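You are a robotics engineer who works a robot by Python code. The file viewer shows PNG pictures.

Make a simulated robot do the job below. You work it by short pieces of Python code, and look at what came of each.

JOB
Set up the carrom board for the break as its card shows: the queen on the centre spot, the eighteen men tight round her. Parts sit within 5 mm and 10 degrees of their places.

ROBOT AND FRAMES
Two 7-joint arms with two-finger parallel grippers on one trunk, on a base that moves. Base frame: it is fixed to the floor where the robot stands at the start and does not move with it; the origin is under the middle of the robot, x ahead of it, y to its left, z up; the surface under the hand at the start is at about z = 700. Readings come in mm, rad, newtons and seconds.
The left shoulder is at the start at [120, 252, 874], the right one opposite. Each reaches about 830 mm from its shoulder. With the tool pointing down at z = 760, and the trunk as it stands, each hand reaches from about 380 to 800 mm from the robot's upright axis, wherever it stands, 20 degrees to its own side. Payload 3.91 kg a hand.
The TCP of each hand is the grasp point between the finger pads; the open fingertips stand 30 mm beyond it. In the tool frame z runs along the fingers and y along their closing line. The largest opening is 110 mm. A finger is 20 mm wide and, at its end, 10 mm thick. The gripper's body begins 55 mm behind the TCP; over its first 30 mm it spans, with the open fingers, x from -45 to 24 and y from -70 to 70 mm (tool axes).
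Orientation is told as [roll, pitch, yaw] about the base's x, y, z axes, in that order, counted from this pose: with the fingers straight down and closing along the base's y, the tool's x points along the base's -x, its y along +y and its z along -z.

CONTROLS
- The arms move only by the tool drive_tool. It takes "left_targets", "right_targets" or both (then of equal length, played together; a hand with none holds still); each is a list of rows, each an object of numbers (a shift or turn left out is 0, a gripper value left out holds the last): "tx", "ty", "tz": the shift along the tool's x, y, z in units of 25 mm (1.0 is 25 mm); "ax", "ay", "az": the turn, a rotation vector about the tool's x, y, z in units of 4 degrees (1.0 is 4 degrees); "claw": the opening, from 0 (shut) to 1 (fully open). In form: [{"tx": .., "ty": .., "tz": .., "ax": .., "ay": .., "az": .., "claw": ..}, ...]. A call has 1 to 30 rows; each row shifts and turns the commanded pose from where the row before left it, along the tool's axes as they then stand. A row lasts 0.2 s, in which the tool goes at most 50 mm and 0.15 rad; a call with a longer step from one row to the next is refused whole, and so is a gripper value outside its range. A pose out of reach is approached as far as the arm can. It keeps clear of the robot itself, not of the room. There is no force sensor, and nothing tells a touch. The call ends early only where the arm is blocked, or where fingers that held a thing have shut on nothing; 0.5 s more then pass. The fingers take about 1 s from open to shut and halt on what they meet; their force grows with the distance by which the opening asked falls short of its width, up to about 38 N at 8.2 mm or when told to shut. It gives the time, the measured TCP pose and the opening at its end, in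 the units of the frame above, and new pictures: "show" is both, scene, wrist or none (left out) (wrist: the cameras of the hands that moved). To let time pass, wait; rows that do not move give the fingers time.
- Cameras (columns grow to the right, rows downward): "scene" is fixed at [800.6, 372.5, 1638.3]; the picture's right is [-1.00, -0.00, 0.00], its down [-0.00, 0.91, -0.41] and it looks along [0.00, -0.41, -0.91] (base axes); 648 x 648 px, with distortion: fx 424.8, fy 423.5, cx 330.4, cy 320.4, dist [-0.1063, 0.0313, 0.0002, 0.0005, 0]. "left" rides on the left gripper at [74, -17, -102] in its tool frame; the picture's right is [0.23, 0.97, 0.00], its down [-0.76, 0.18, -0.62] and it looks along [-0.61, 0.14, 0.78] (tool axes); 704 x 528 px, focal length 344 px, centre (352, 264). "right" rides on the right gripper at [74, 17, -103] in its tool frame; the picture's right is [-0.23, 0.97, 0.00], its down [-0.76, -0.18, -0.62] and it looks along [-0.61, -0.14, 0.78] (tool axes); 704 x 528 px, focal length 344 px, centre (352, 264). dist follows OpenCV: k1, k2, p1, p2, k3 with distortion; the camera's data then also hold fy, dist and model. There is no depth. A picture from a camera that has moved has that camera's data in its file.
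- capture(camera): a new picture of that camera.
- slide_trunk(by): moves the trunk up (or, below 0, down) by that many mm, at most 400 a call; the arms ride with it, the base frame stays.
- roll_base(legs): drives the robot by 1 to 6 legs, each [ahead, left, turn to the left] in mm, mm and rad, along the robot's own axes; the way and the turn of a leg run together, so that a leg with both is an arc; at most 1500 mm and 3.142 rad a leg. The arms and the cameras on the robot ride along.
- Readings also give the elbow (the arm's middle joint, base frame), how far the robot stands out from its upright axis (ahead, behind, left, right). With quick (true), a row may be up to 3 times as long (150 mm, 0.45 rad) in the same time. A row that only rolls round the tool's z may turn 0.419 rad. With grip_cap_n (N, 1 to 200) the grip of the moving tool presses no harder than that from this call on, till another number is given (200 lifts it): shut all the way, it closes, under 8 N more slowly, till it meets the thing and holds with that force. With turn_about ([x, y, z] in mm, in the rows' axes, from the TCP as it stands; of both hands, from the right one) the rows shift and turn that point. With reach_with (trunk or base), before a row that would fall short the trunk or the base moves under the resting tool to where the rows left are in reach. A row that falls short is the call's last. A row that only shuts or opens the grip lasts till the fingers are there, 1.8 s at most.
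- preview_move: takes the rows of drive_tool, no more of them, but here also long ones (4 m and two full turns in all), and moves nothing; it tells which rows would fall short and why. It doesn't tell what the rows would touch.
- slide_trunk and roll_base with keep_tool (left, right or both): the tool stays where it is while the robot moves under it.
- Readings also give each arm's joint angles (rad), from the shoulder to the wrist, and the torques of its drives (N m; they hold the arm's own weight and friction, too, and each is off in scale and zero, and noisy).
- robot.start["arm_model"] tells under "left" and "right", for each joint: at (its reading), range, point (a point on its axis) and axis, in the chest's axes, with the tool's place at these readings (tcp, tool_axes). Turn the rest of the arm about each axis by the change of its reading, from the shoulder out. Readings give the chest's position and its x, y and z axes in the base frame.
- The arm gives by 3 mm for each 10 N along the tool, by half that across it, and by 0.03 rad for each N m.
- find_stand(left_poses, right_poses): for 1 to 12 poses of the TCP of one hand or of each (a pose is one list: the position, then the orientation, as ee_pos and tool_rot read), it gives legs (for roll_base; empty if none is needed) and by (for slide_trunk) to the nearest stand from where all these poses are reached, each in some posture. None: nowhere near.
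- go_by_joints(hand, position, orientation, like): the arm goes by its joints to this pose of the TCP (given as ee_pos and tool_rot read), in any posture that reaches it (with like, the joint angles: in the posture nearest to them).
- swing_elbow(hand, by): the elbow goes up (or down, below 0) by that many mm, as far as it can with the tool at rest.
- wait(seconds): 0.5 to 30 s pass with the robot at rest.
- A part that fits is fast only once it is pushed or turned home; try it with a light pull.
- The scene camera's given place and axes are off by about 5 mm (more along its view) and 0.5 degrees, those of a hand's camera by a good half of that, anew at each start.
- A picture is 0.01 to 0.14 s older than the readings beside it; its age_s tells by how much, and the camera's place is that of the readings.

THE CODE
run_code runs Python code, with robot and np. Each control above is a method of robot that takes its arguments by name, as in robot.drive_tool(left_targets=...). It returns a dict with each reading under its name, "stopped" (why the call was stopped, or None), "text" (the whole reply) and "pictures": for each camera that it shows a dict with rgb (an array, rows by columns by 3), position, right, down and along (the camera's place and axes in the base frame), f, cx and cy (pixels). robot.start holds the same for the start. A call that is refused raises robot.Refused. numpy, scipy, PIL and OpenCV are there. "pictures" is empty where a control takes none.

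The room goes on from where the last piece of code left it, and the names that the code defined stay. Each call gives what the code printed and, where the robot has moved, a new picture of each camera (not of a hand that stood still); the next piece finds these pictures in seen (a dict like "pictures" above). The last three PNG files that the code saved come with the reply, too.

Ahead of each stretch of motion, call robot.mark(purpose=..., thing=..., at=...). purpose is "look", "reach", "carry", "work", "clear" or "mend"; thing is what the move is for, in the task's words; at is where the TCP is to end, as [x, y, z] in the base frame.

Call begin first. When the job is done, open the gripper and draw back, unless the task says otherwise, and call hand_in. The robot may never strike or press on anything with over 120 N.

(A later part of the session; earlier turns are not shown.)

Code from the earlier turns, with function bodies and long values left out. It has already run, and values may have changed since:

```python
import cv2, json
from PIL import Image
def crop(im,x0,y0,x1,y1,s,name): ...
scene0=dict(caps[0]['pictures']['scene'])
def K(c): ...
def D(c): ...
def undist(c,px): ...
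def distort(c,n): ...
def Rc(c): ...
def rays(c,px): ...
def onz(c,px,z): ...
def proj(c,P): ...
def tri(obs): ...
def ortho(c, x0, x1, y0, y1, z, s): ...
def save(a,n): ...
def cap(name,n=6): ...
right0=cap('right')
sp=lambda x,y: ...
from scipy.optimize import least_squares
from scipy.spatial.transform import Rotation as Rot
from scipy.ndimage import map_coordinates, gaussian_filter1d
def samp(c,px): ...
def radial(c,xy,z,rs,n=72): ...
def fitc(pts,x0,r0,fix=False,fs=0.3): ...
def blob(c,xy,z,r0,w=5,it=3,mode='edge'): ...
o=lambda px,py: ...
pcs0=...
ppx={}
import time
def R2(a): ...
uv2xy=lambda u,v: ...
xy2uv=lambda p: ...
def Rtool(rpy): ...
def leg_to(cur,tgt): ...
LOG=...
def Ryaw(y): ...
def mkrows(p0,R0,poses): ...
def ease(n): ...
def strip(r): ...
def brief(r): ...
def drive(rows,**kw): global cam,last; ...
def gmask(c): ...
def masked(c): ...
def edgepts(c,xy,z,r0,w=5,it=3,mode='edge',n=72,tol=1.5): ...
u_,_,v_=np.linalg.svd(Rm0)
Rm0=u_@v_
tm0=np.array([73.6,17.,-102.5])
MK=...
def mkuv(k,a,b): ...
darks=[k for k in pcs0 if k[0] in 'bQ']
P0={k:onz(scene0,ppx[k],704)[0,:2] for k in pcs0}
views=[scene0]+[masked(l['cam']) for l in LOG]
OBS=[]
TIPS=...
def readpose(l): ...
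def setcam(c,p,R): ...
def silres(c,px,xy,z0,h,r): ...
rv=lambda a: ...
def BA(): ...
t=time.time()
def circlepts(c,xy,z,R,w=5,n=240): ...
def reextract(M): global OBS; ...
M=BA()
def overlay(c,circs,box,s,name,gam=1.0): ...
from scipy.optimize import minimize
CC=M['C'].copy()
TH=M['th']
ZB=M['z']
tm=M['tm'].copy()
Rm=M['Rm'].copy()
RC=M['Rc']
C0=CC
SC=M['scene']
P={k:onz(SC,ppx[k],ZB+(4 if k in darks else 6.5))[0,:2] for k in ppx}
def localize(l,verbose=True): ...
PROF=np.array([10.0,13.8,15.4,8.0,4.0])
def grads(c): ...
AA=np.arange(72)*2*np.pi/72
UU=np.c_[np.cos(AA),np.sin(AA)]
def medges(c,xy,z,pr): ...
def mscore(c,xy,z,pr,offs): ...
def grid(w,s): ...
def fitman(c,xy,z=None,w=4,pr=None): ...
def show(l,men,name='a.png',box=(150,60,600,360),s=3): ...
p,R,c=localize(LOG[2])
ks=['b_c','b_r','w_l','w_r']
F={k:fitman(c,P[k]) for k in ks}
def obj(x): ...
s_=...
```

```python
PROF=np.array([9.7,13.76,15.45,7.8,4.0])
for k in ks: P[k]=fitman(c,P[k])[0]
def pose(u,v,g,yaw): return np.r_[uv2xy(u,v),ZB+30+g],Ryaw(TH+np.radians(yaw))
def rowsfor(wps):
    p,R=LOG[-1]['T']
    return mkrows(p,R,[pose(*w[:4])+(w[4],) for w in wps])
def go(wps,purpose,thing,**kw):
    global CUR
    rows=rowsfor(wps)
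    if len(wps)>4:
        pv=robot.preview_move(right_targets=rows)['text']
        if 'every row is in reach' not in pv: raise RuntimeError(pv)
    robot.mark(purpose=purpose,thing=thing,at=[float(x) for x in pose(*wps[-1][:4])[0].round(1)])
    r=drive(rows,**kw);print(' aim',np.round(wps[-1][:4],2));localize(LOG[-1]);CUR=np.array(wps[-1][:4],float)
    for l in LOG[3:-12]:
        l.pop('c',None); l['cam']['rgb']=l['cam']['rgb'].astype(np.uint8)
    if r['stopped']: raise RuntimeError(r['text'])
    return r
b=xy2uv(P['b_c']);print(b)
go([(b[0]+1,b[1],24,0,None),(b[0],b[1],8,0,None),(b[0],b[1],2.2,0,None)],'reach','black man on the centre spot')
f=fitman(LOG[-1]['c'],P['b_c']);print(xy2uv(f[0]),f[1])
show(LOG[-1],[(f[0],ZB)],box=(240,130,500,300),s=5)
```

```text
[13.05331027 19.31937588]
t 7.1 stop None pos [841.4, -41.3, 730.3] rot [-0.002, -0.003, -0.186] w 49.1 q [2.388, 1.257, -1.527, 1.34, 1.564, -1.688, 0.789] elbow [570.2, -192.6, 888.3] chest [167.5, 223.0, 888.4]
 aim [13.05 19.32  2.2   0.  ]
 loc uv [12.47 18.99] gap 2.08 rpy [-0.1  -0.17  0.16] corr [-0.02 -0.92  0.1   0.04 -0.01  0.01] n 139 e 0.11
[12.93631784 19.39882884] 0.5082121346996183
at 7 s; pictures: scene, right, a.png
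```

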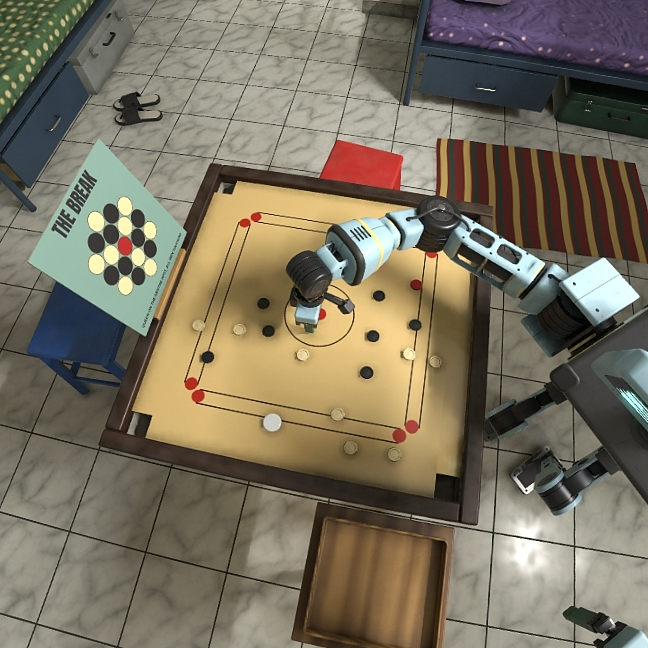

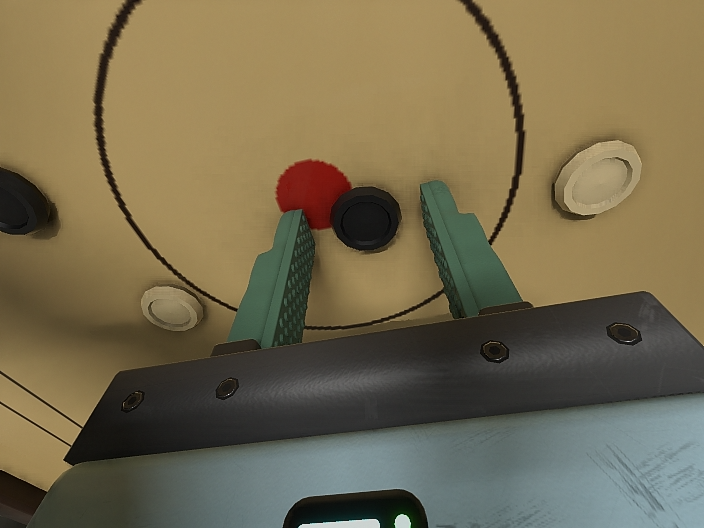

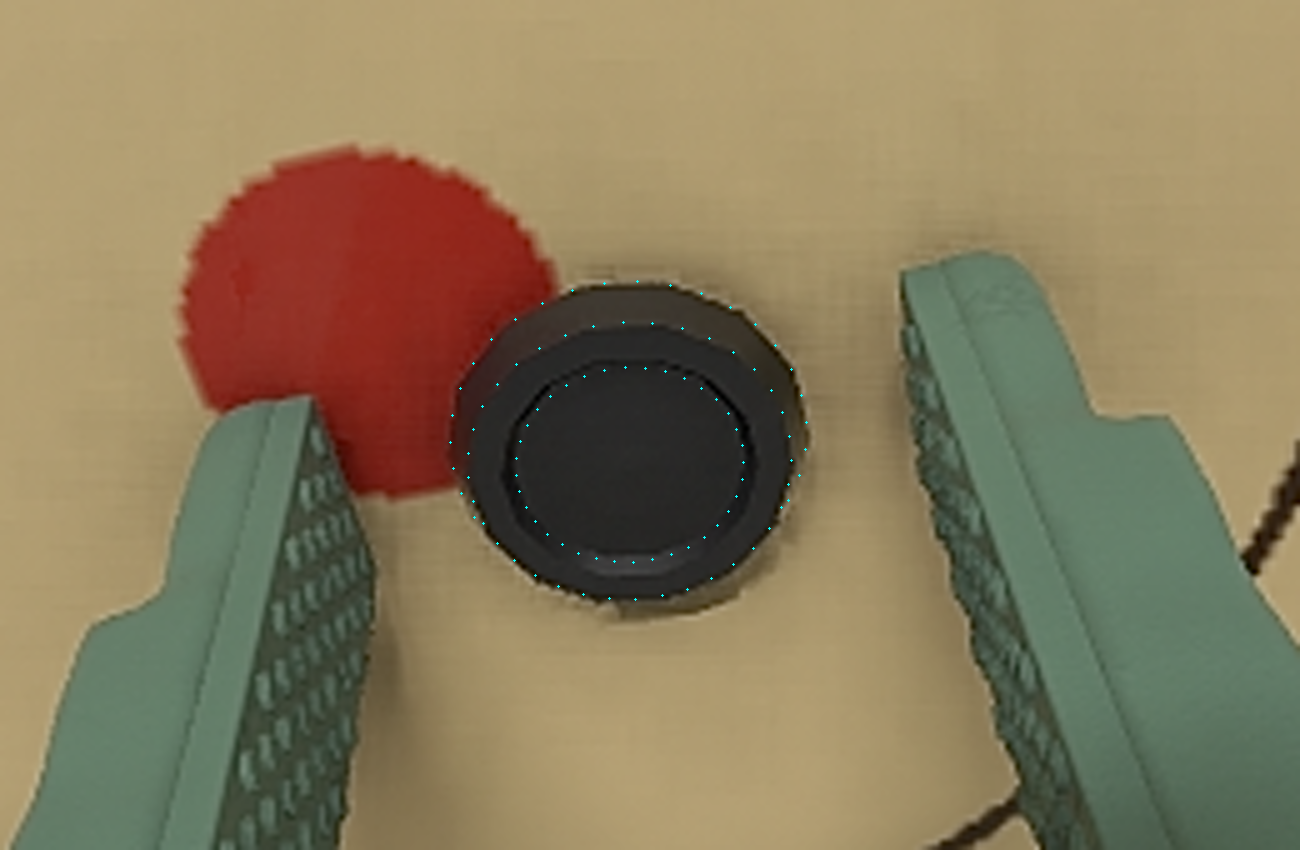

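```python
def claw(w,purpose,thing,**kw):
    robot.mark(purpose=purpose,thing=thing,at=[float(x) for x in LOG[-1]['T'][0].round(1)])
    r=drive([dict(claw=w/110)],**kw);localize(LOG[-1]);return r
r=claw(0,'reach','black man on the centre spot',grip_cap_n=14)
f=fitman(LOG[-1]['c'],P['b_c']);print(xy2uv(f[0]),f[1])
show(LOG[-1],[(f[0],ZB)],box=(240,130,500,300),s=5)
```

```text
t 9.2 stop None pos [841.4, -41.4, 730.2] rot [-0.002, -0.003, -0.188] w 29.0 q [2.388, 1.257, -1.527, 1.34, 1.564, -1.688, 0.789] elbow [570.2, -192.6, 888.3] chest [167.5, 223.1, 888.4]
 loc uv [12.55 18.89] gap 2.05 rpy [-0.1  -0.18  0.1 ] corr [-0.02 -0.93  0.17  0.04 -0.02  0.01] n 139 e 0.12
[13.04893626 18.80949269] 0.40758138343913514
at 9 s; pictures: scene, right, a.png
```

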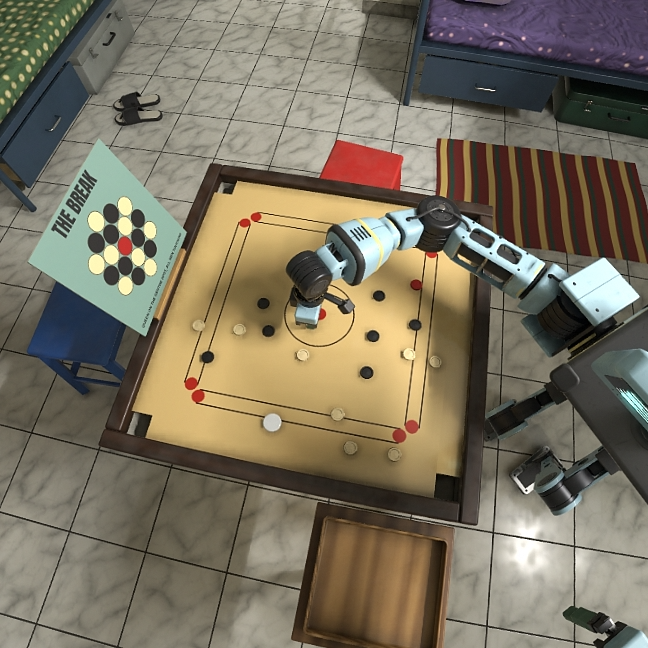

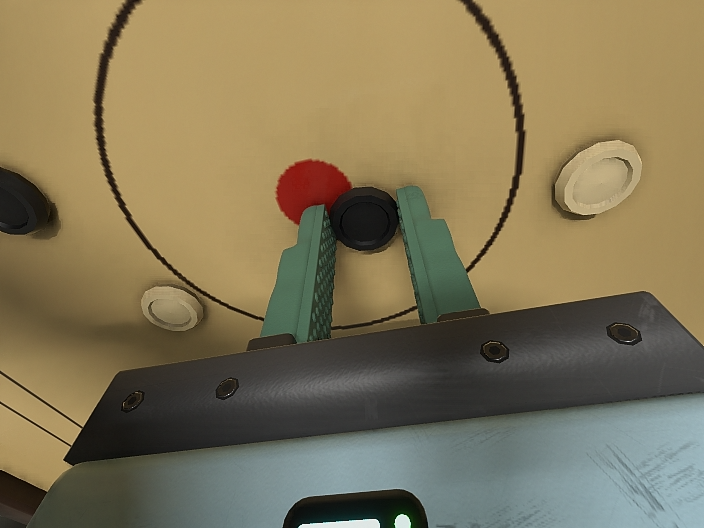

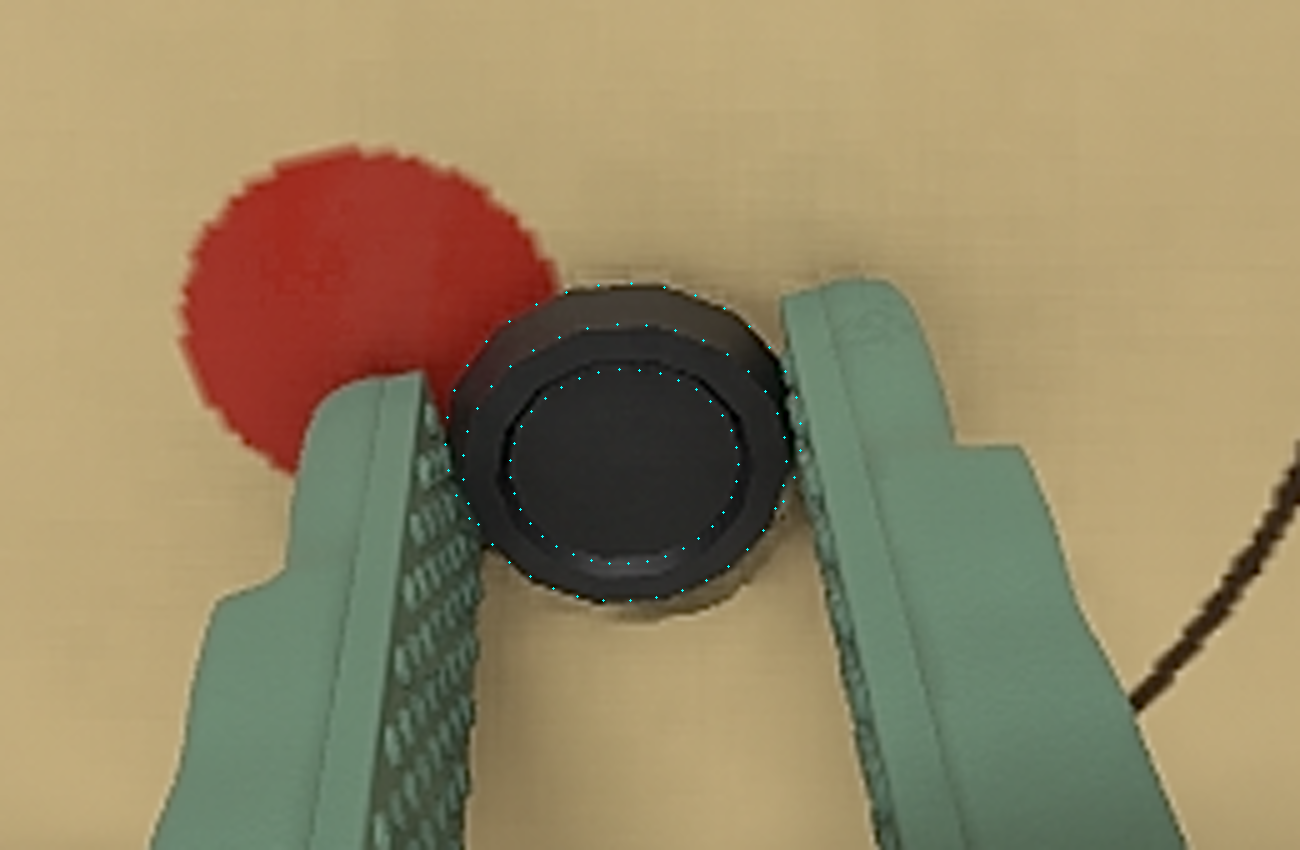

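```python
DM=31.15
go([(16,15,5,0,None),(27,4,5,0,None),(DM-0.5,0,2.3,0,None)],'carry','black man')
f=fitman(LOG[-1]['c'],uv2xy(DM,0));print(xy2uv(f[0]),f[1])
show(LOG[-1],[(f[0],ZB)],box=(240,130,500,300),s=5)
print(blob(LOG[-1]['c'],CC,ZB,16,w=2)[0]-CC)
```

```text
t 10.2 stop None pos [855.5, -63.9, 731.4] rot [0.006, 0.001, -0.186] w 29.0 q [2.379, 1.246, -1.513, 1.232, 1.557, -1.686, 0.691] elbow [575.8, -187.1, 883.3] chest [167.4, 223.1, 888.4]
 aim [30.65  0.    2.3   0.  ]
 loc uv [31.62 -0.14] gap 2.21 rpy [0.38 0.03 0.14] corr [ 0.61  0.06  0.23  0.04 -0.04 -0.  ] n 131 e 0.11
[32.20730585 -0.20519339] 0.4402587161055237
[-0.1023778   0.02159712]
at 10 s; pictures: scene, right, a.png
```

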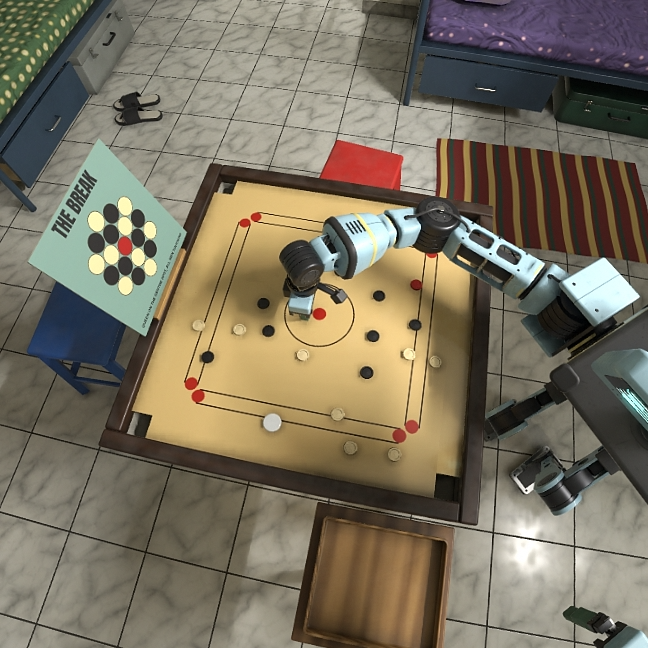

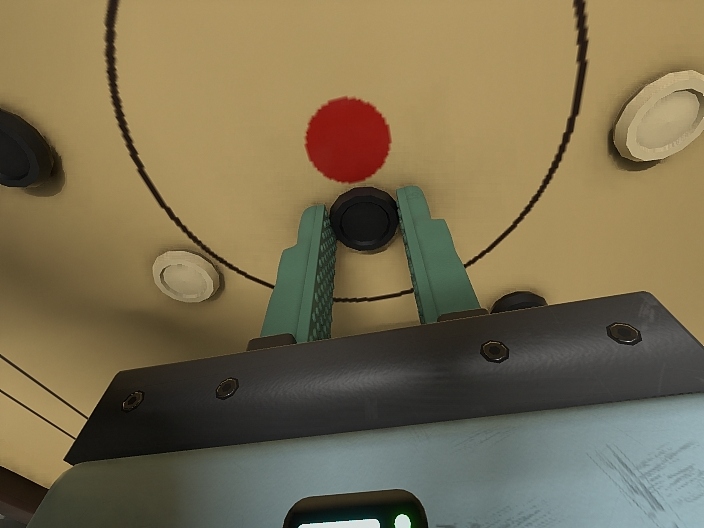

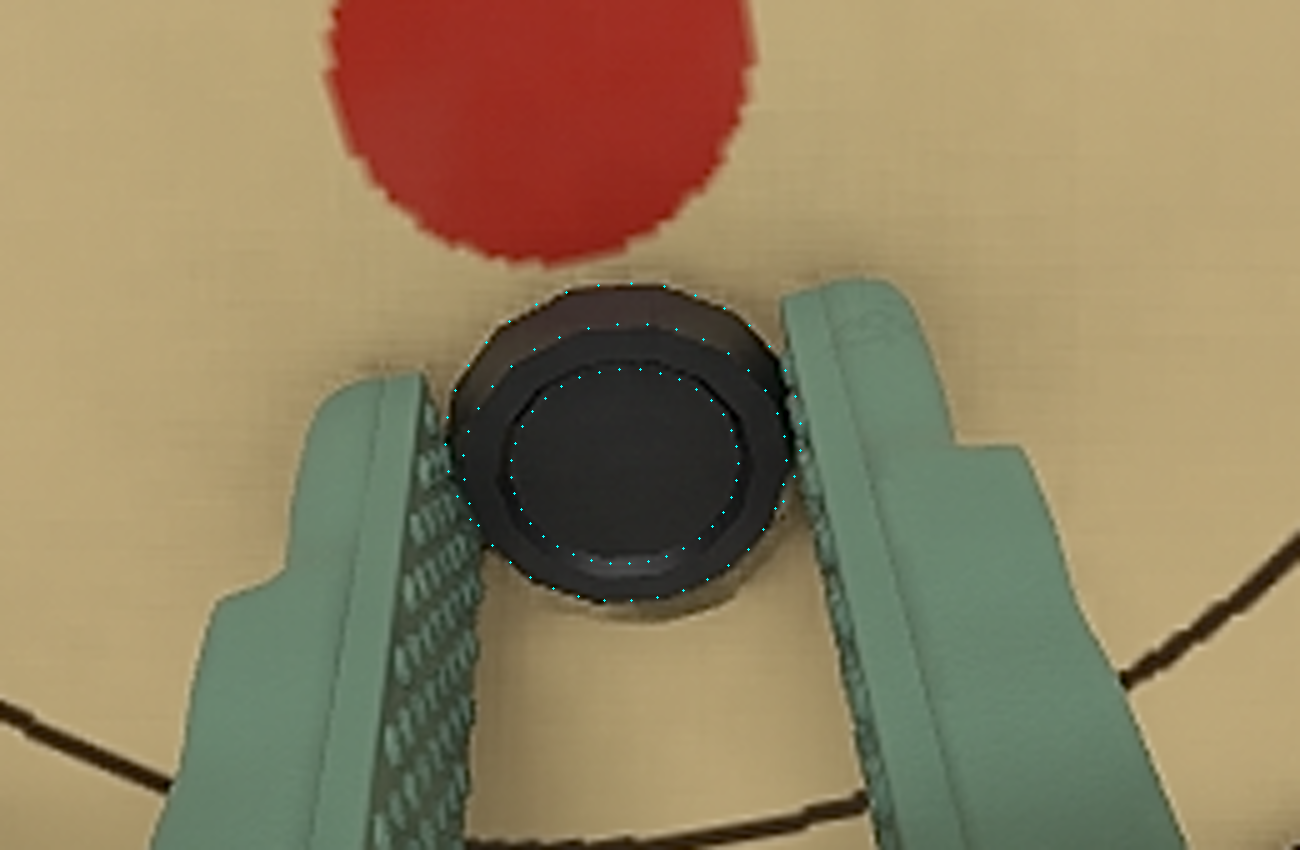

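```python
RCMD=pose(0,0,0,0)[1]
def rowsfor(wps):
    global RCMD_next
    p,R=LOG[-1]['T']
    far=len(wps)>4
    Rb=rv((0.35 if far else 0.0)*Rot.from_matrix(R@RCMD.T).as_rotvec())@RCMD
    pe=p+R@[0,0,27]-Rb@[0,0,27]
    return mkrows(pe,Rb,[pose(*w[:4])+(w[4],) for w in wps])
_go=go
def go(wps,purpose,thing,**kw):
    global RCMD
    r=_go(wps,purpose,thing,**kw);RCMD=pose(*wps[-1][:4])[1];return r
def here():
    p,R=LOG[-1]['T'];return np.r_[xy2uv(p+R@[0,0,27]),p[2]-30-ZB,CUR[3]]
go([(DM-0.5,0,2.1,0,None)],'carry','black man')
f=fitman(LOG[-1]['c'],uv2xy(DM,0));print(xy2uv(f[0]),f[1])
print({k:xy2uv(v).round(1).tolist() for k,v in P.items()})
```

```text
t 10.6 stop None pos [854.1, -64.8, 730.2] rot [0.006, -0.001, -0.185] w 29.0 q [2.381, 1.25, -1.513, 1.241, 1.557, -1.686, 0.696] elbow [572.3, -190.1, 886.7] chest [167.4, 223.0, 888.4]
 aim [30.65  0.    2.1   0.  ]
 loc uv [30.54 -0.25] gap 2.22 rpy [ 0.36 -0.08  0.21] corr [ 0.91  0.37  0.47  0.04 -0.05 -0.01] n 130 e 0.11
[31.10808652 -0.31343781] 0.4423103475830122
{'Q': [-224.1, -124.5], 'b_c': [13.1, 19.3], 'b_far': [234.9, 161.0], 'b_f1': [110.6, 69.0], 'b_f2': [141.2, -0.1], 'b_r': [-28.9, -126.0], 'b_nl': [-136.3, 126.4], 'b_n': [-137.0, 33.9], 'b_nr': [-135.6, -75.2], 'b_nn': [-233.2, -14.1], 'w_far': [279.2, 88.6], 'w_f': [179.3, 79.0], 'w_l': [15.7, 113.3], 'w_r': [43.9, -91.7], 'w_l1': [-88.6, 235.6], 'w_l2': [-128.9, 300.2], 'w_l3': [-224.6, 296.6], 'w_n': [-227.9, 63.7], 'w_nn': [-290.8, 71.3], 'striker': [48.3, 279.7]}
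at 11 s; pictures: scene
```

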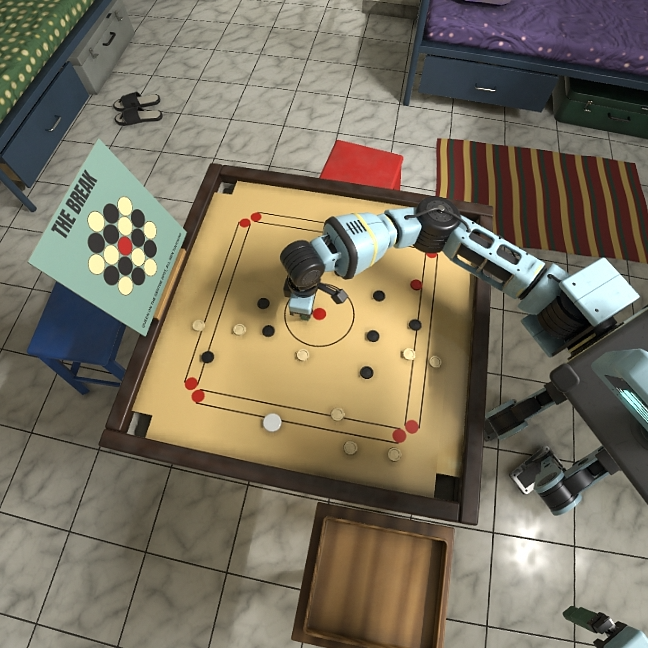

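```python
dirv=lambda a:np.array([np.cos(np.radians(a)),np.sin(np.radians(a))])
G0=2.0
def arc(a,b,ya,yb,w=None,g0=15,g1=16,H=None):
    a=np.array(a);b=np.array(b);L=np.linalg.norm(b-a);n=3
    H=min(20,5+L*0.08) if H is None else H
    while np.diff(np.r_[0,ease(n)]).max()*L>44 or abs(yb-ya)/n>8.2: n+=1
    out=[]
    for i,k in enumerate(ease(n)):
        t=(i+1)/n;q=a+(b-a)*k
        out.append((q[0],q[1],g0+(g1-g0)*t+H*np.sin(np.pi*t),ya+(yb-ya)*t,w))
    return out
PL={}
def reach(k,yaw,off,thing,back=None):
    h=here();t=xy2uv(P[k])-off*dirv(yaw)
    a=h[:2]+(0 if back is None else back)
    g0=max(15,h[2])
    wps=([(a[0],a[1],15,h[3],None)] if h[2]<14 else [])+arc(a,t,h[3],yaw,48,g0=g0)+[(t[0],t[1],6,yaw,None),(t[0],t[1],G0+0.1,yaw,None)]
    go(wps,'reach',thing)
    f=fitman(LOG[-1]['c'],P[k]);h=here();rel=R2(-np.radians(yaw))@(xy2uv(f[0])-h[:2])
    print(' man',k,xy2uv(f[0]).round(2),'score',round(f[1],2),'rel',rel.round(2));P[k]=f[0]
    return rel,h[2],f[1]
def grip(k,thing):
    global HELD
    r=claw(0,'reach',thing)
    f=fitman(LOG[-1]['c'],P[k]);h=here();rel=R2(-np.radians(h[3]))@(xy2uv(f[0])-h[:2])
    print(' held',k,'score',round(f[1],2),'rel',rel.round(2));HELD=dict(k=k,rel=rel,gap=h[2])
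    show(LOG[-1],[(f[0],ZB)],'held.png',box=(270,150,470,290),s=3)
    assert 27<r['right_width']<31.5
def release(thing,w=40):
    claw(w,'clear',thing)
def survey(name='a.png'):
    l=LOG[-1];out=[]
    for k in PL:
        px=proj(l['c'],np.r_[uv2xy(*PL[k]),ZB+8])[0]
        Q=proj(l['c'],medges(l['c'],uv2xy(*PL[k]),ZB,PROF)[0]);vis=np.mean(~np.isnan(samp(l['c'],Q)[:,0]))
        if vis>0.6:
            xy,sc=fitman(l['c'],uv2xy(*PL[k]),w=3.2);PL[k]=xy2uv(xy);out.append('%s %s(%.2f)'%(k,(PL[k]-place(k,31.)).round(1).tolist(),sc))
    print(' survey:','; '.join(out))
    show(l,[(uv2xy(*v),ZB) for v in PL.values()],name,box=(120,0,620,360),s=2)
def place(n,d=None):
    d=DM if d is None else d
    if n=='Q': return np.zeros(2)
    return {'I':1,'E':3**.5,'C':2}[n[0]]*d*dirv(int(n[1:]))
PL['I0']=xy2uv(f[0])
release('black man');survey()
rel,g,sc=reach('Q',0,0,'queen')
assert abs(rel).max()<3 and 0.5<g<3.3
grip('Q','queen')
```

```text
t 11.2 stop None pos [855.3, -63.4, 730.7] rot [0.005, 0.009, -0.185] w 39.9 q [2.379, 1.243, -1.513, 1.229, 1.56, -1.695, 0.693] elbow [575.6, -185.9, 885.4] chest [167.4, 223.0, 888.4]
 loc uv [30.4   0.73] gap 2.23 rpy [0.33 0.5  0.21] corr [ 0.29  0.45  0.34  0.05 -0.03 -0.01] n 132 e 0.1
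 survey: I0 [0.1, -0.4](0.55)
t 14.1 stop None pos [581.7, -139.2, 730.3] rot [0.003, 0.003, -0.19] w 48.1 q [2.286, 2.094, -1.384, 2.299, 1.695, -1.681, 0.925] elbow [335.7, -320.4, 884.7] chest [168.2, 222.3, 887.1]
 aim [-224.15 -124.55    2.1     0.  ]
 loc uv [-224.19 -124.45] gap 1.2 rpy [ 0.23  0.14 -0.01] corr [0. 0. 0. 0. 0. 0.] n 0 e 0
 man Q [-224.12 -123.63] score 0.45 rel [0.07 0.82]
t 16.0 stop None pos [581.8, -139.3, 730.5] rot [0.003, 0.002, -0.19] w 29.3 q [2.286, 2.094, -1.382, 2.299, 1.695, -1.681, 0.925] elbow [335.7, -320.4, 884.7] chest [168.2, 222.3, 887.1]
 loc uv [-224.06 -124.54] gap 1.41 rpy [ 0.22  0.1  -0.02] corr [0. 0. 0. 0. 0. 0.] n 0 e 0
 held Q score 0.37 rel [ 0.32 -0.03]
at 16 s; pictures: scene, right, a.png, held.png
```

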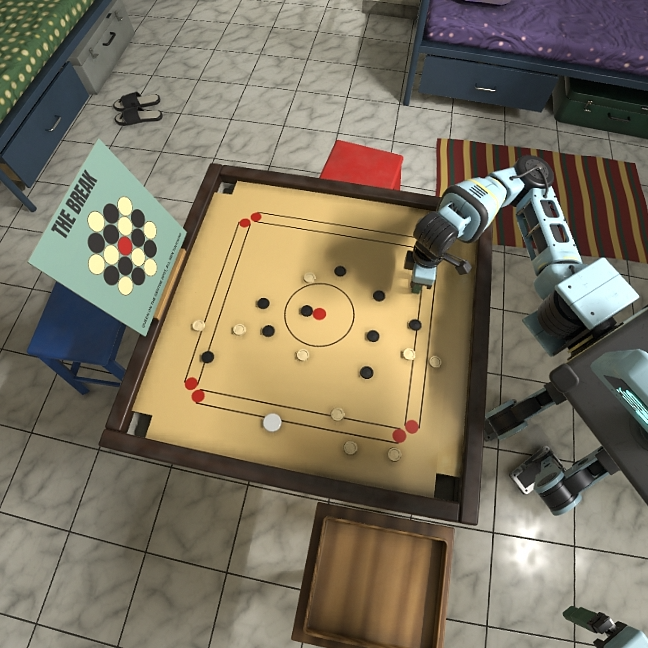

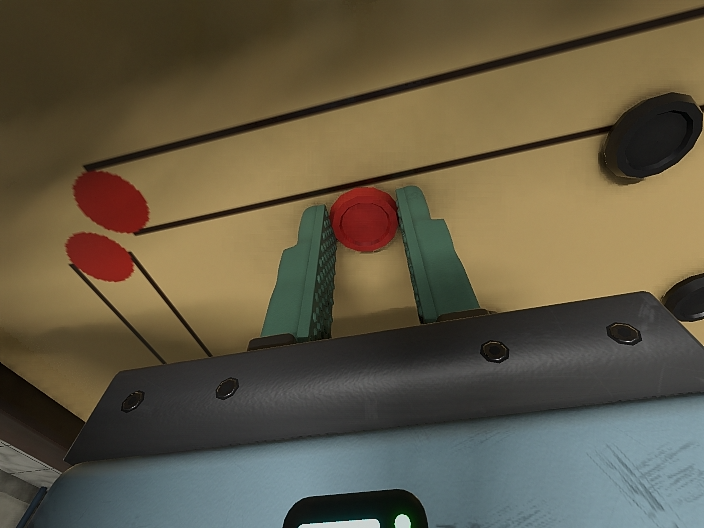

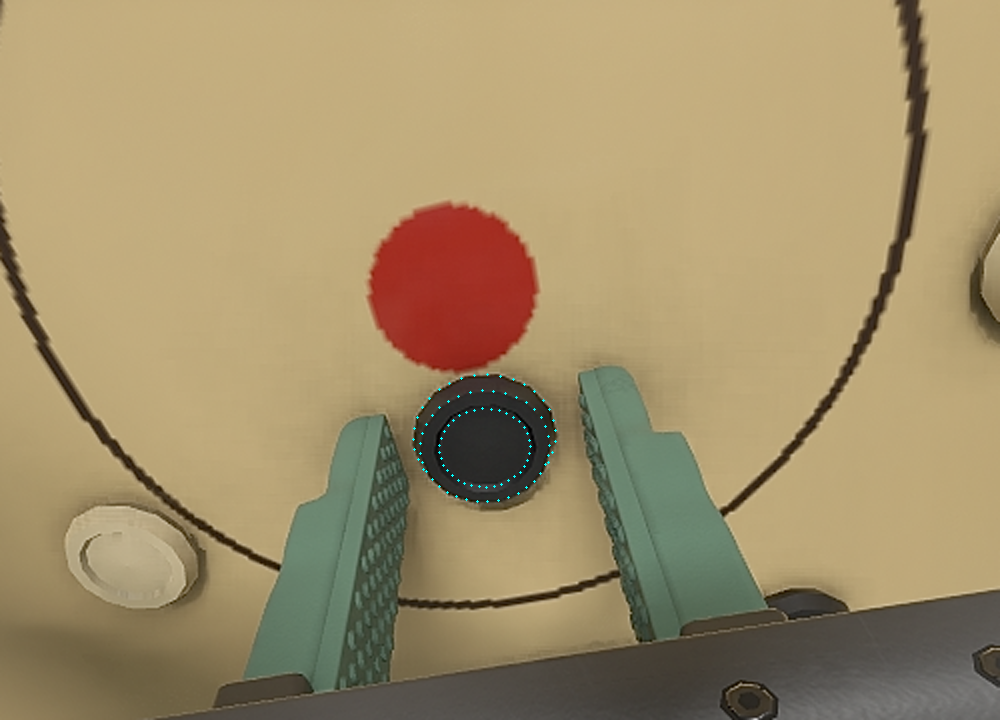

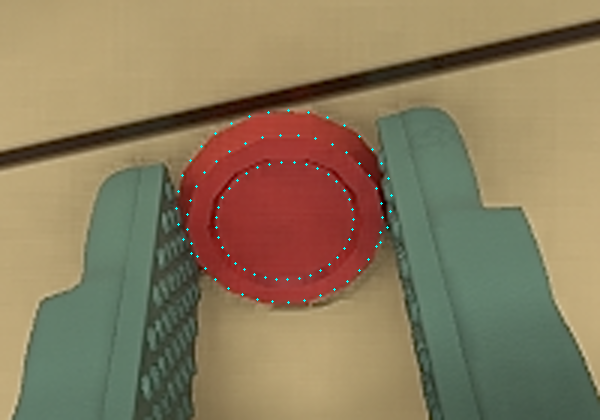

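```python
def heldgap(): return HELD['gap'] if HELD.get('n',0)>40 else 0.6*(HELD['gap']+0.3)+0.4*(G0+0.1)
def heldpos():
    h=here();z=ZB+max(0,h[2]-heldgap())
    xy,sc=fitman(LOG[-1]['c'],uv2xy(*(h[:2]+R2(np.radians(h[3]))@HELD['rel'])),z,w=2.4)
    print(' held at',xy2uv(xy).round(2),'rel',(R2(-np.radians(h[3]))@(xy2uv(xy)-h[:2])).round(2),'sc',round(sc,2),'lift',round(h[2]-heldgap(),2))
    return xy2uv(xy)
def carry(tgt,yaw,out,thing,stand=3.5):
    h=here();t=np.array(tgt)-R2(np.radians(yaw))@HELD['rel'];o=dirv(out);g=heldgap()
    a=t+o*(stand+4);b=t+o*(stand+1);c_=t+o*stand
    go([(h[0],h[1],17,h[3],None)]+arc(h[:2],a,h[3],yaw,None,g0=17,g1=18)+[(b[0],b[1],g+5,yaw,None),(c_[0],c_[1],g+1.0,yaw,None)],'carry',thing)
    return heldpos()
def seat(tgt,cur,thing):
    h=here();t=h[:2]+np.array(tgt)-cur
    go([(t[0],t[1],heldgap()+0.5,h[3],None)],'carry',thing)
    return heldpos()
cur=carry(place('Q'),0,180,'queen');survey()
cur=seat(place('Q'),cur,'queen');survey()
```

```text
t 18.5 stop None pos [820.5, -57.8, 732.9] rot [0.003, 0.003, -0.188] w 29.3 q [2.211, 1.332, -1.293, 1.435, 1.527, -1.742, 0.808] elbow [555.9, -210.0, 869.5] chest [168.1, 222.3, 887.6]
 aim [-3.82  0.03  2.86  0.  ]
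 loc uv [-4.32 -0.51] gap 2.84 rpy [ 0.21  0.11 -0.03] corr [ 0.42  0.21 -0.74  0.1  -0.04  0.  ] n 144 e 0.1
 held at [-3.59 -0.57] rel [ 0.73 -0.06] sc 0.38 lift 0.98
 survey: I0 [0.1, -0.3](0.45)
t 19.1 stop None pos [825.7, -58.7, 731.5] rot [0.003, 0.003, -0.19] w 29.3 q [2.211, 1.321, -1.292, 1.414, 1.522, -1.742, 0.798] elbow [561.2, -208.2, 872.2] chest [168.1, 222.3, 887.6]
 aim [-0.73  0.06  2.36  0.  ]
 loc uv [-0.13 -0.32] gap 2.79 rpy [ 0.24  0.13 -0.14] corr [ 0.14 -0.18  0.37  0.02 -0.05 -0.  ] n 138 e 0.11
 held at [ 0.61 -0.37] rel [ 0.73 -0.06] sc 0.42 lift 0.93
 survey: I0 [0.3, -0.4](0.43)
at 19 s; pictures: scene, right, a.png
```

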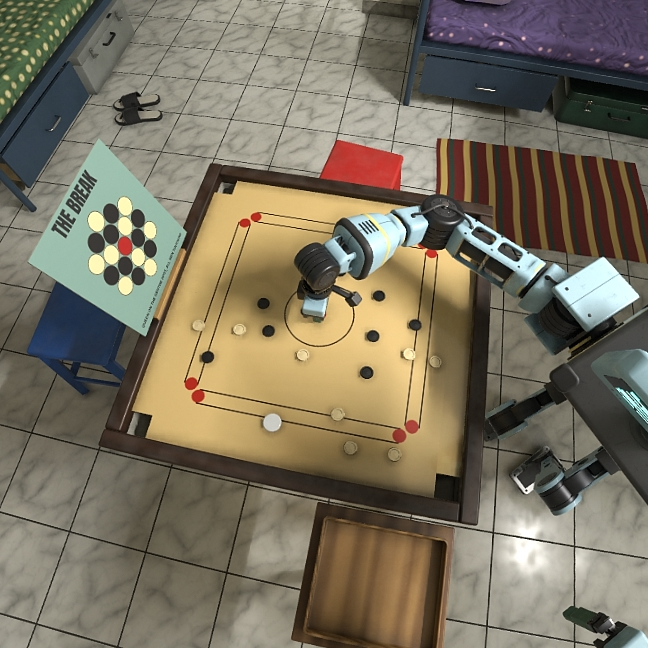

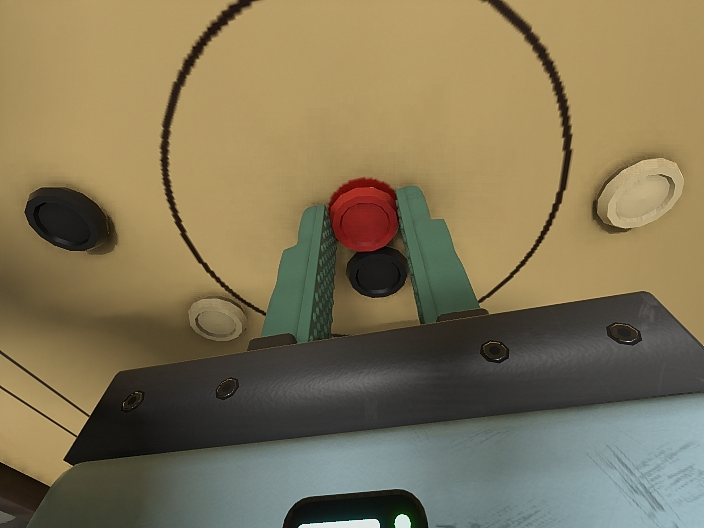

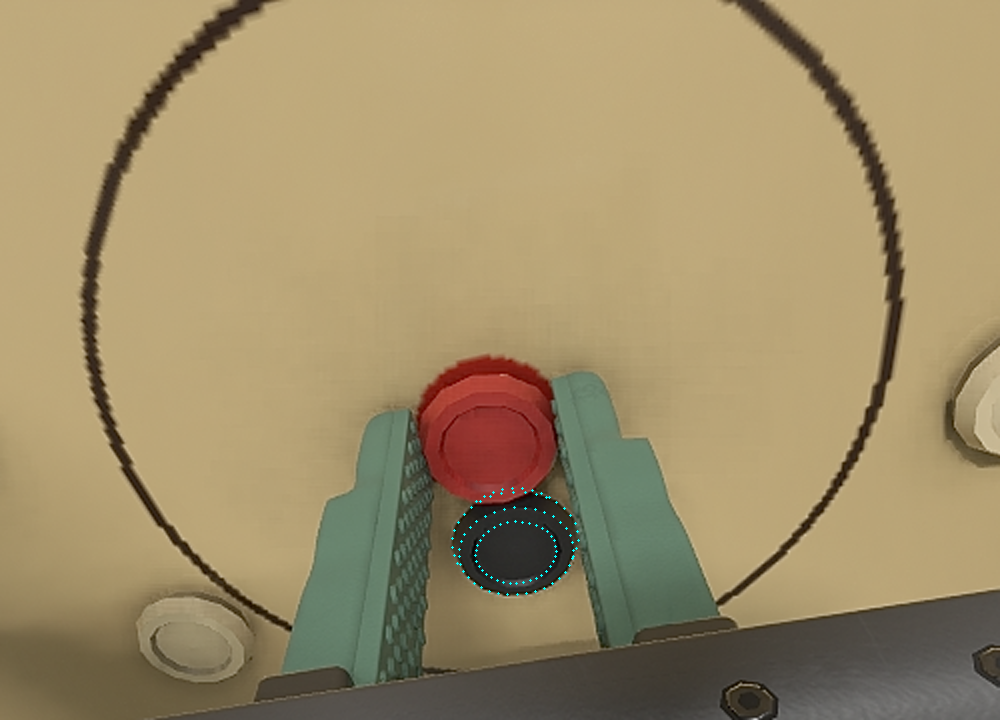

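```python
PL['Q']=cur;release('queen');survey()
def fetch(k,yaw,off,thing,back=None):
    rel,g,sc=reach(k,yaw,off,thing,back)
    assert abs(rel-[off,0]).max()<3.2 and 0.3<g<3.4 and sc>0.25
    grip(k,thing);HELD['n']=LOG[-1]['n']
fetch('w_l',-45,3,'white man');survey('b.png')
cur=carry(place('I60'),-90,90,'white man');survey()
```

```text
t 19.7 stop None pos [825.7, -58.7, 731.6] rot [0.003, 0.003, -0.19] w 39.9 q [2.211, 1.321, -1.292, 1.414, 1.522, -1.742, 0.798] elbow [561.2, -208.2, 872.2] chest [168.0, 222.3, 887.6]
 loc uv [-0.12 -0.28] gap 2.91 rpy [ 0.25  0.13 -0.14] corr [ 0.13 -0.15  0.37  0.03 -0.04 -0.  ] n 127 e 0.1
 survey: I0 [0.3, -0.4](0.49); Q [0.4, -0.2](0.45)
t 21.9 stop None pos [860.3, 52.8, 729.9] rot [-0.004, -0.002, -0.974] w 47.8 q [2.231, 1.016, -1.283, 1.225, 1.454, -1.765, 1.688] elbow [615.9, -120.5, 865.8] chest [168.9, 223.1, 886.6]
 aim [ 13.62 115.41   2.1  -45.  ]
 loc uv [ 13.77 116.65] gap 1.3 rpy [ -0.29  -0.11 -44.96] corr [ 0.41  0.95  0.08 -0.02  0.02  0.01] n 110 e 0.1
 man w_l [ 15.61 113.47] score 0.47 rel [ 3.55 -0.95]
t 24.0 stop None pos [860.3, 52.7, 729.9] rot [-0.004, -0.002, -0.974] w 30.1 q [2.231, 1.016, -1.283, 1.225, 1.454, -1.765, 1.688] elbow [615.9, -120.5, 865.8] chest [168.9, 223.1, 886.6]
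 loc uv [ 13.78 116.52] gap 1.29 rpy [ -0.27  -0.1  -44.95] corr [ 0.43  0.91  0.08 -0.    0.    0.01] n 106 e 0.1
 held w_l score 0.43 rel [3.57 0.02]
 survey: 
t 26.2 stop None pos [845.8, -28.1, 730.8] rot [-0.001, 0.0, -1.755] w 30.1 q [2.199, 1.206, -1.251, 1.312, 1.477, -1.765, 2.367] elbow [581.3, -175.2, 868.5] chest [168.4, 222.9, 886.7]
 aim [ 15.55  34.05   2.29 -90.  ]
 loc uv [15.5  33.71] gap 2.64 rpy [ -0.11  -0.01 -89.78] corr [0.85 0.97 0.29 0.03 0.05 0.  ] n 157 e 0.12
 held at [15.51 30.24] rel [3.47 0.  ] sc 0.47 lift 1.35
 survey: I0 [0.4, -0.1](0.34); Q [0.8, 0.1](0.41)
at 26 s; pictures: scene, right, held.png, b.png, a.png
```

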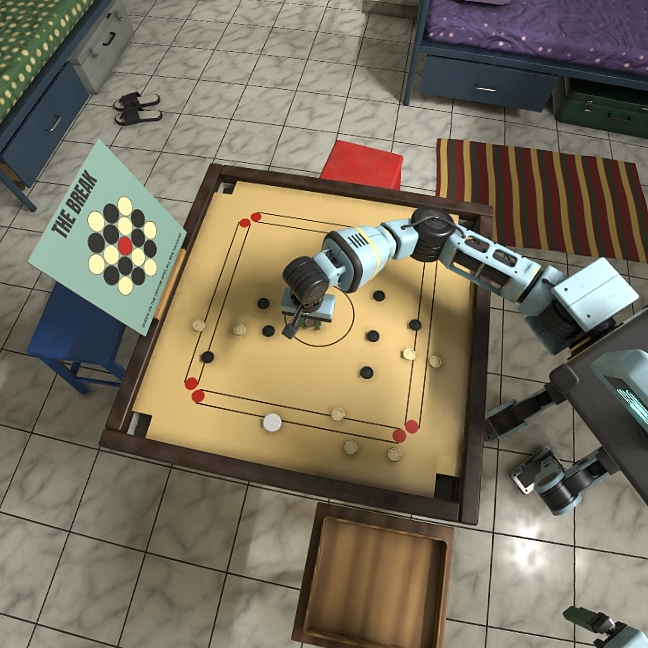

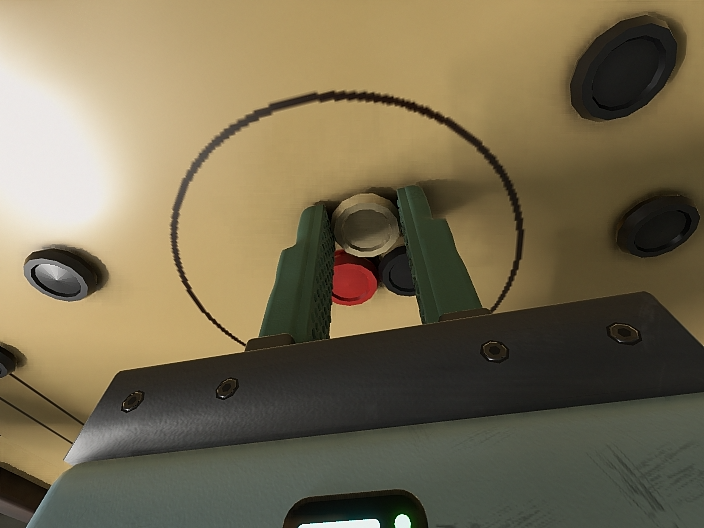

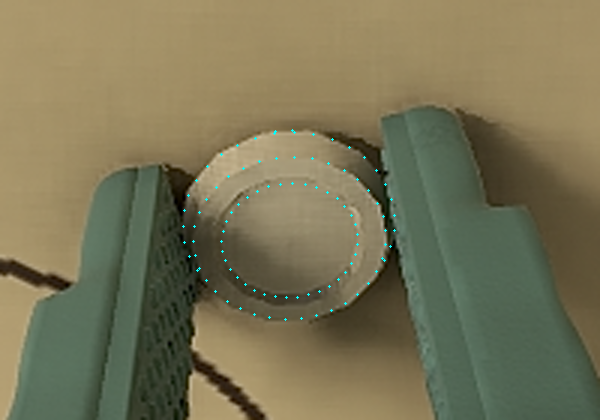

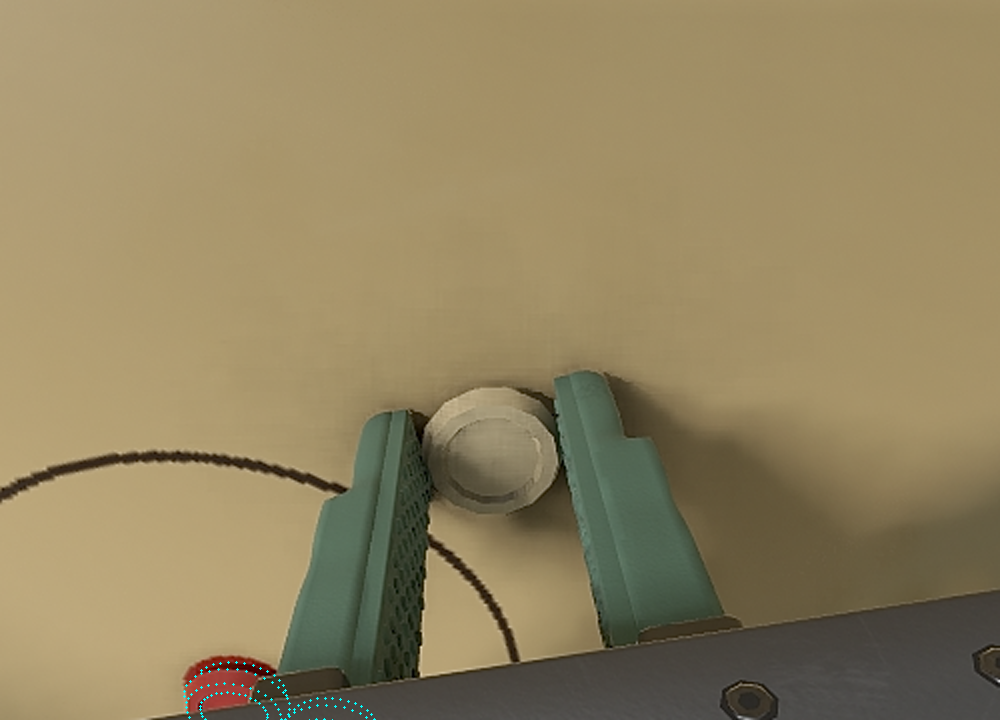

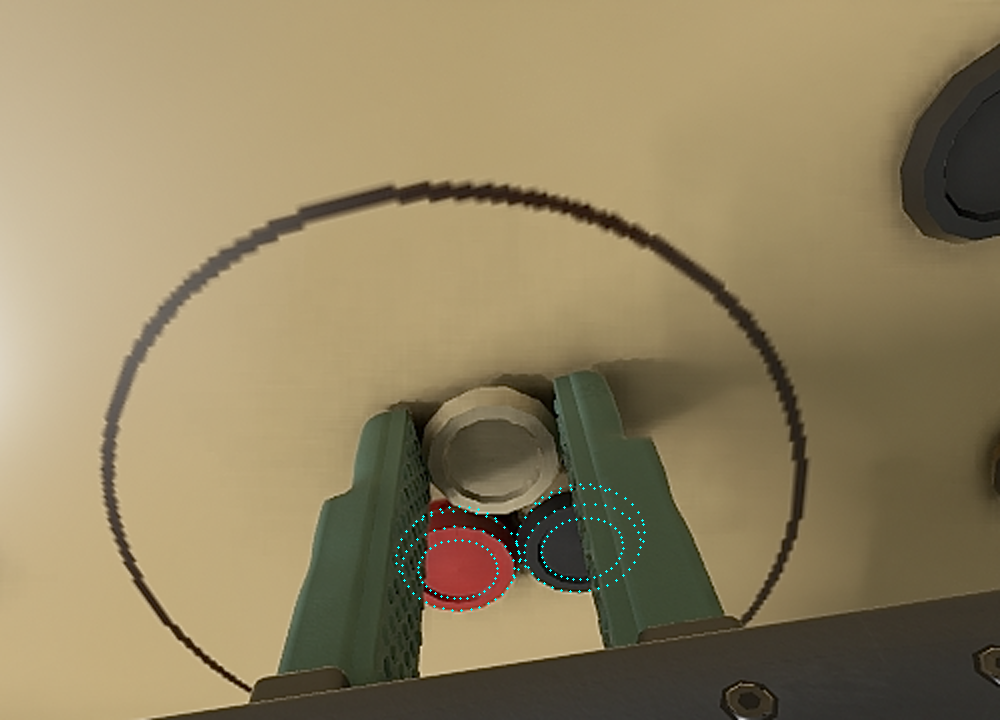

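```python
DM=31.0
cur=seat(place('I60')+[0.3,0.1],cur,'white man')
assert np.linalg.norm(cur-place('I60'))<1.2
PL['I60']=cur;release('white man');survey('b.png')
fetch('w_r',-90,-3,'white man')
cur=carry(place('I300'),-90,270,'white man');survey()
```

```text
t 26.8 stop None pos [845.1, -30.6, 731.0] rot [-0.001, 0.0, -1.755] w 30.1 q [2.194, 1.211, -1.251, 1.312, 1.477, -1.761, 2.361] elbow [582.1, -174.7, 863.8] chest [168.4, 222.9, 886.7]
 aim [ 15.8   30.42   1.79 -90.  ]
 loc uv [15.93 31.14] gap 1.09 rpy [ -0.09   0.   -89.72] corr [ 1.32  0.17 -0.35  0.03  0.01  0.02] n 158 e 0.11
 held at [15.92 27.76] rel [ 3.38 -0.02] sc 0.48 lift -0.2
t 27.4 stop None pos [845.0, -30.7, 731.2] rot [-0.001, 0.0, -1.764] w 39.7 q [2.194, 1.211, -1.25, 1.312, 1.477, -1.761, 2.37] elbow [582.1, -174.7, 863.8] chest [168.4, 223.0, 886.7]
 loc uv [15.95 31.04] gap 1.25 rpy [ -0.1   -0.01 -90.25] corr [ 1.67  0.02 -0.6   0.01 -0.03  0.02] n 153 e 0.12
 survey: I0 [0.5, -0.1](0.41); Q [0.7, 0.2](0.45); I60 [0.5, 0.7](0.50)
t 29.6 stop None pos [850.2, -159.1, 731.1] rot [0.0, -0.001, -1.756] w 47.9 q [2.224, 1.358, -1.283, 1.131, 1.47, -1.744, 2.039] elbow [551.1, -216.3, 873.8] chest [168.4, 222.9, 886.8]
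 aim [ 43.86 -94.66   2.1  -90.  ]
 loc uv [ 44.43 -95.31] gap 3.1 rpy [ -0.11  -0.06 -89.8 ] corr [ 0.53 -0.5   0.12  0.   -0.   -0.02] n 76 e 0.11
 man w_r [ 44.25 -91.59] score 0.44 rel [-3.72 -0.18]
t 31.5 stop None pos [850.2, -159.0, 731.1] rot [0.0, -0.001, -1.756] w 29.8 q [2.224, 1.358, -1.283, 1.131, 1.47, -1.744, 2.039] elbow [551.1, -216.3, 873.8] chest [168.4, 222.9, 886.8]
 loc uv [ 44.41 -95.13] gap 3.05 rpy [ -0.11  -0.06 -89.79] corr [ 0.55 -0.47  0.12  0.   -0.   -0.02] n 76 e 0.11
 held w_r score 0.47 rel [-3.54 -0.16]
t 33.1 stop None pos [834.0, -92.9, 731.8] rot [-0.002, -0.001, -1.756] w 29.8 q [2.18, 1.342, -1.244, 1.333, 1.496, -1.754, 2.255] elbow [553.3, -211.5, 868.8] chest [168.4, 222.9, 886.8]
 aim [ 15.66 -33.88   4.05 -90.  ]
 loc uv [ 15.61 -33.12] gap 3.02 rpy [ -0.17  -0.06 -89.8 ] corr [ 0.47 -0.12 -0.32  0.   -0.03 -0.01] n 102 e 0.1
 held at [ 15.55 -29.56] rel [-3.56 -0.06] sc 0.46 lift -0.03
 survey: I0 [0.5, -0.0](0.48); Q [0.8, 0.1](0.53); I60 [0.6, 0.6](0.52)
at 33 s; pictures: scene, right, b.png, held.png, a.png
```

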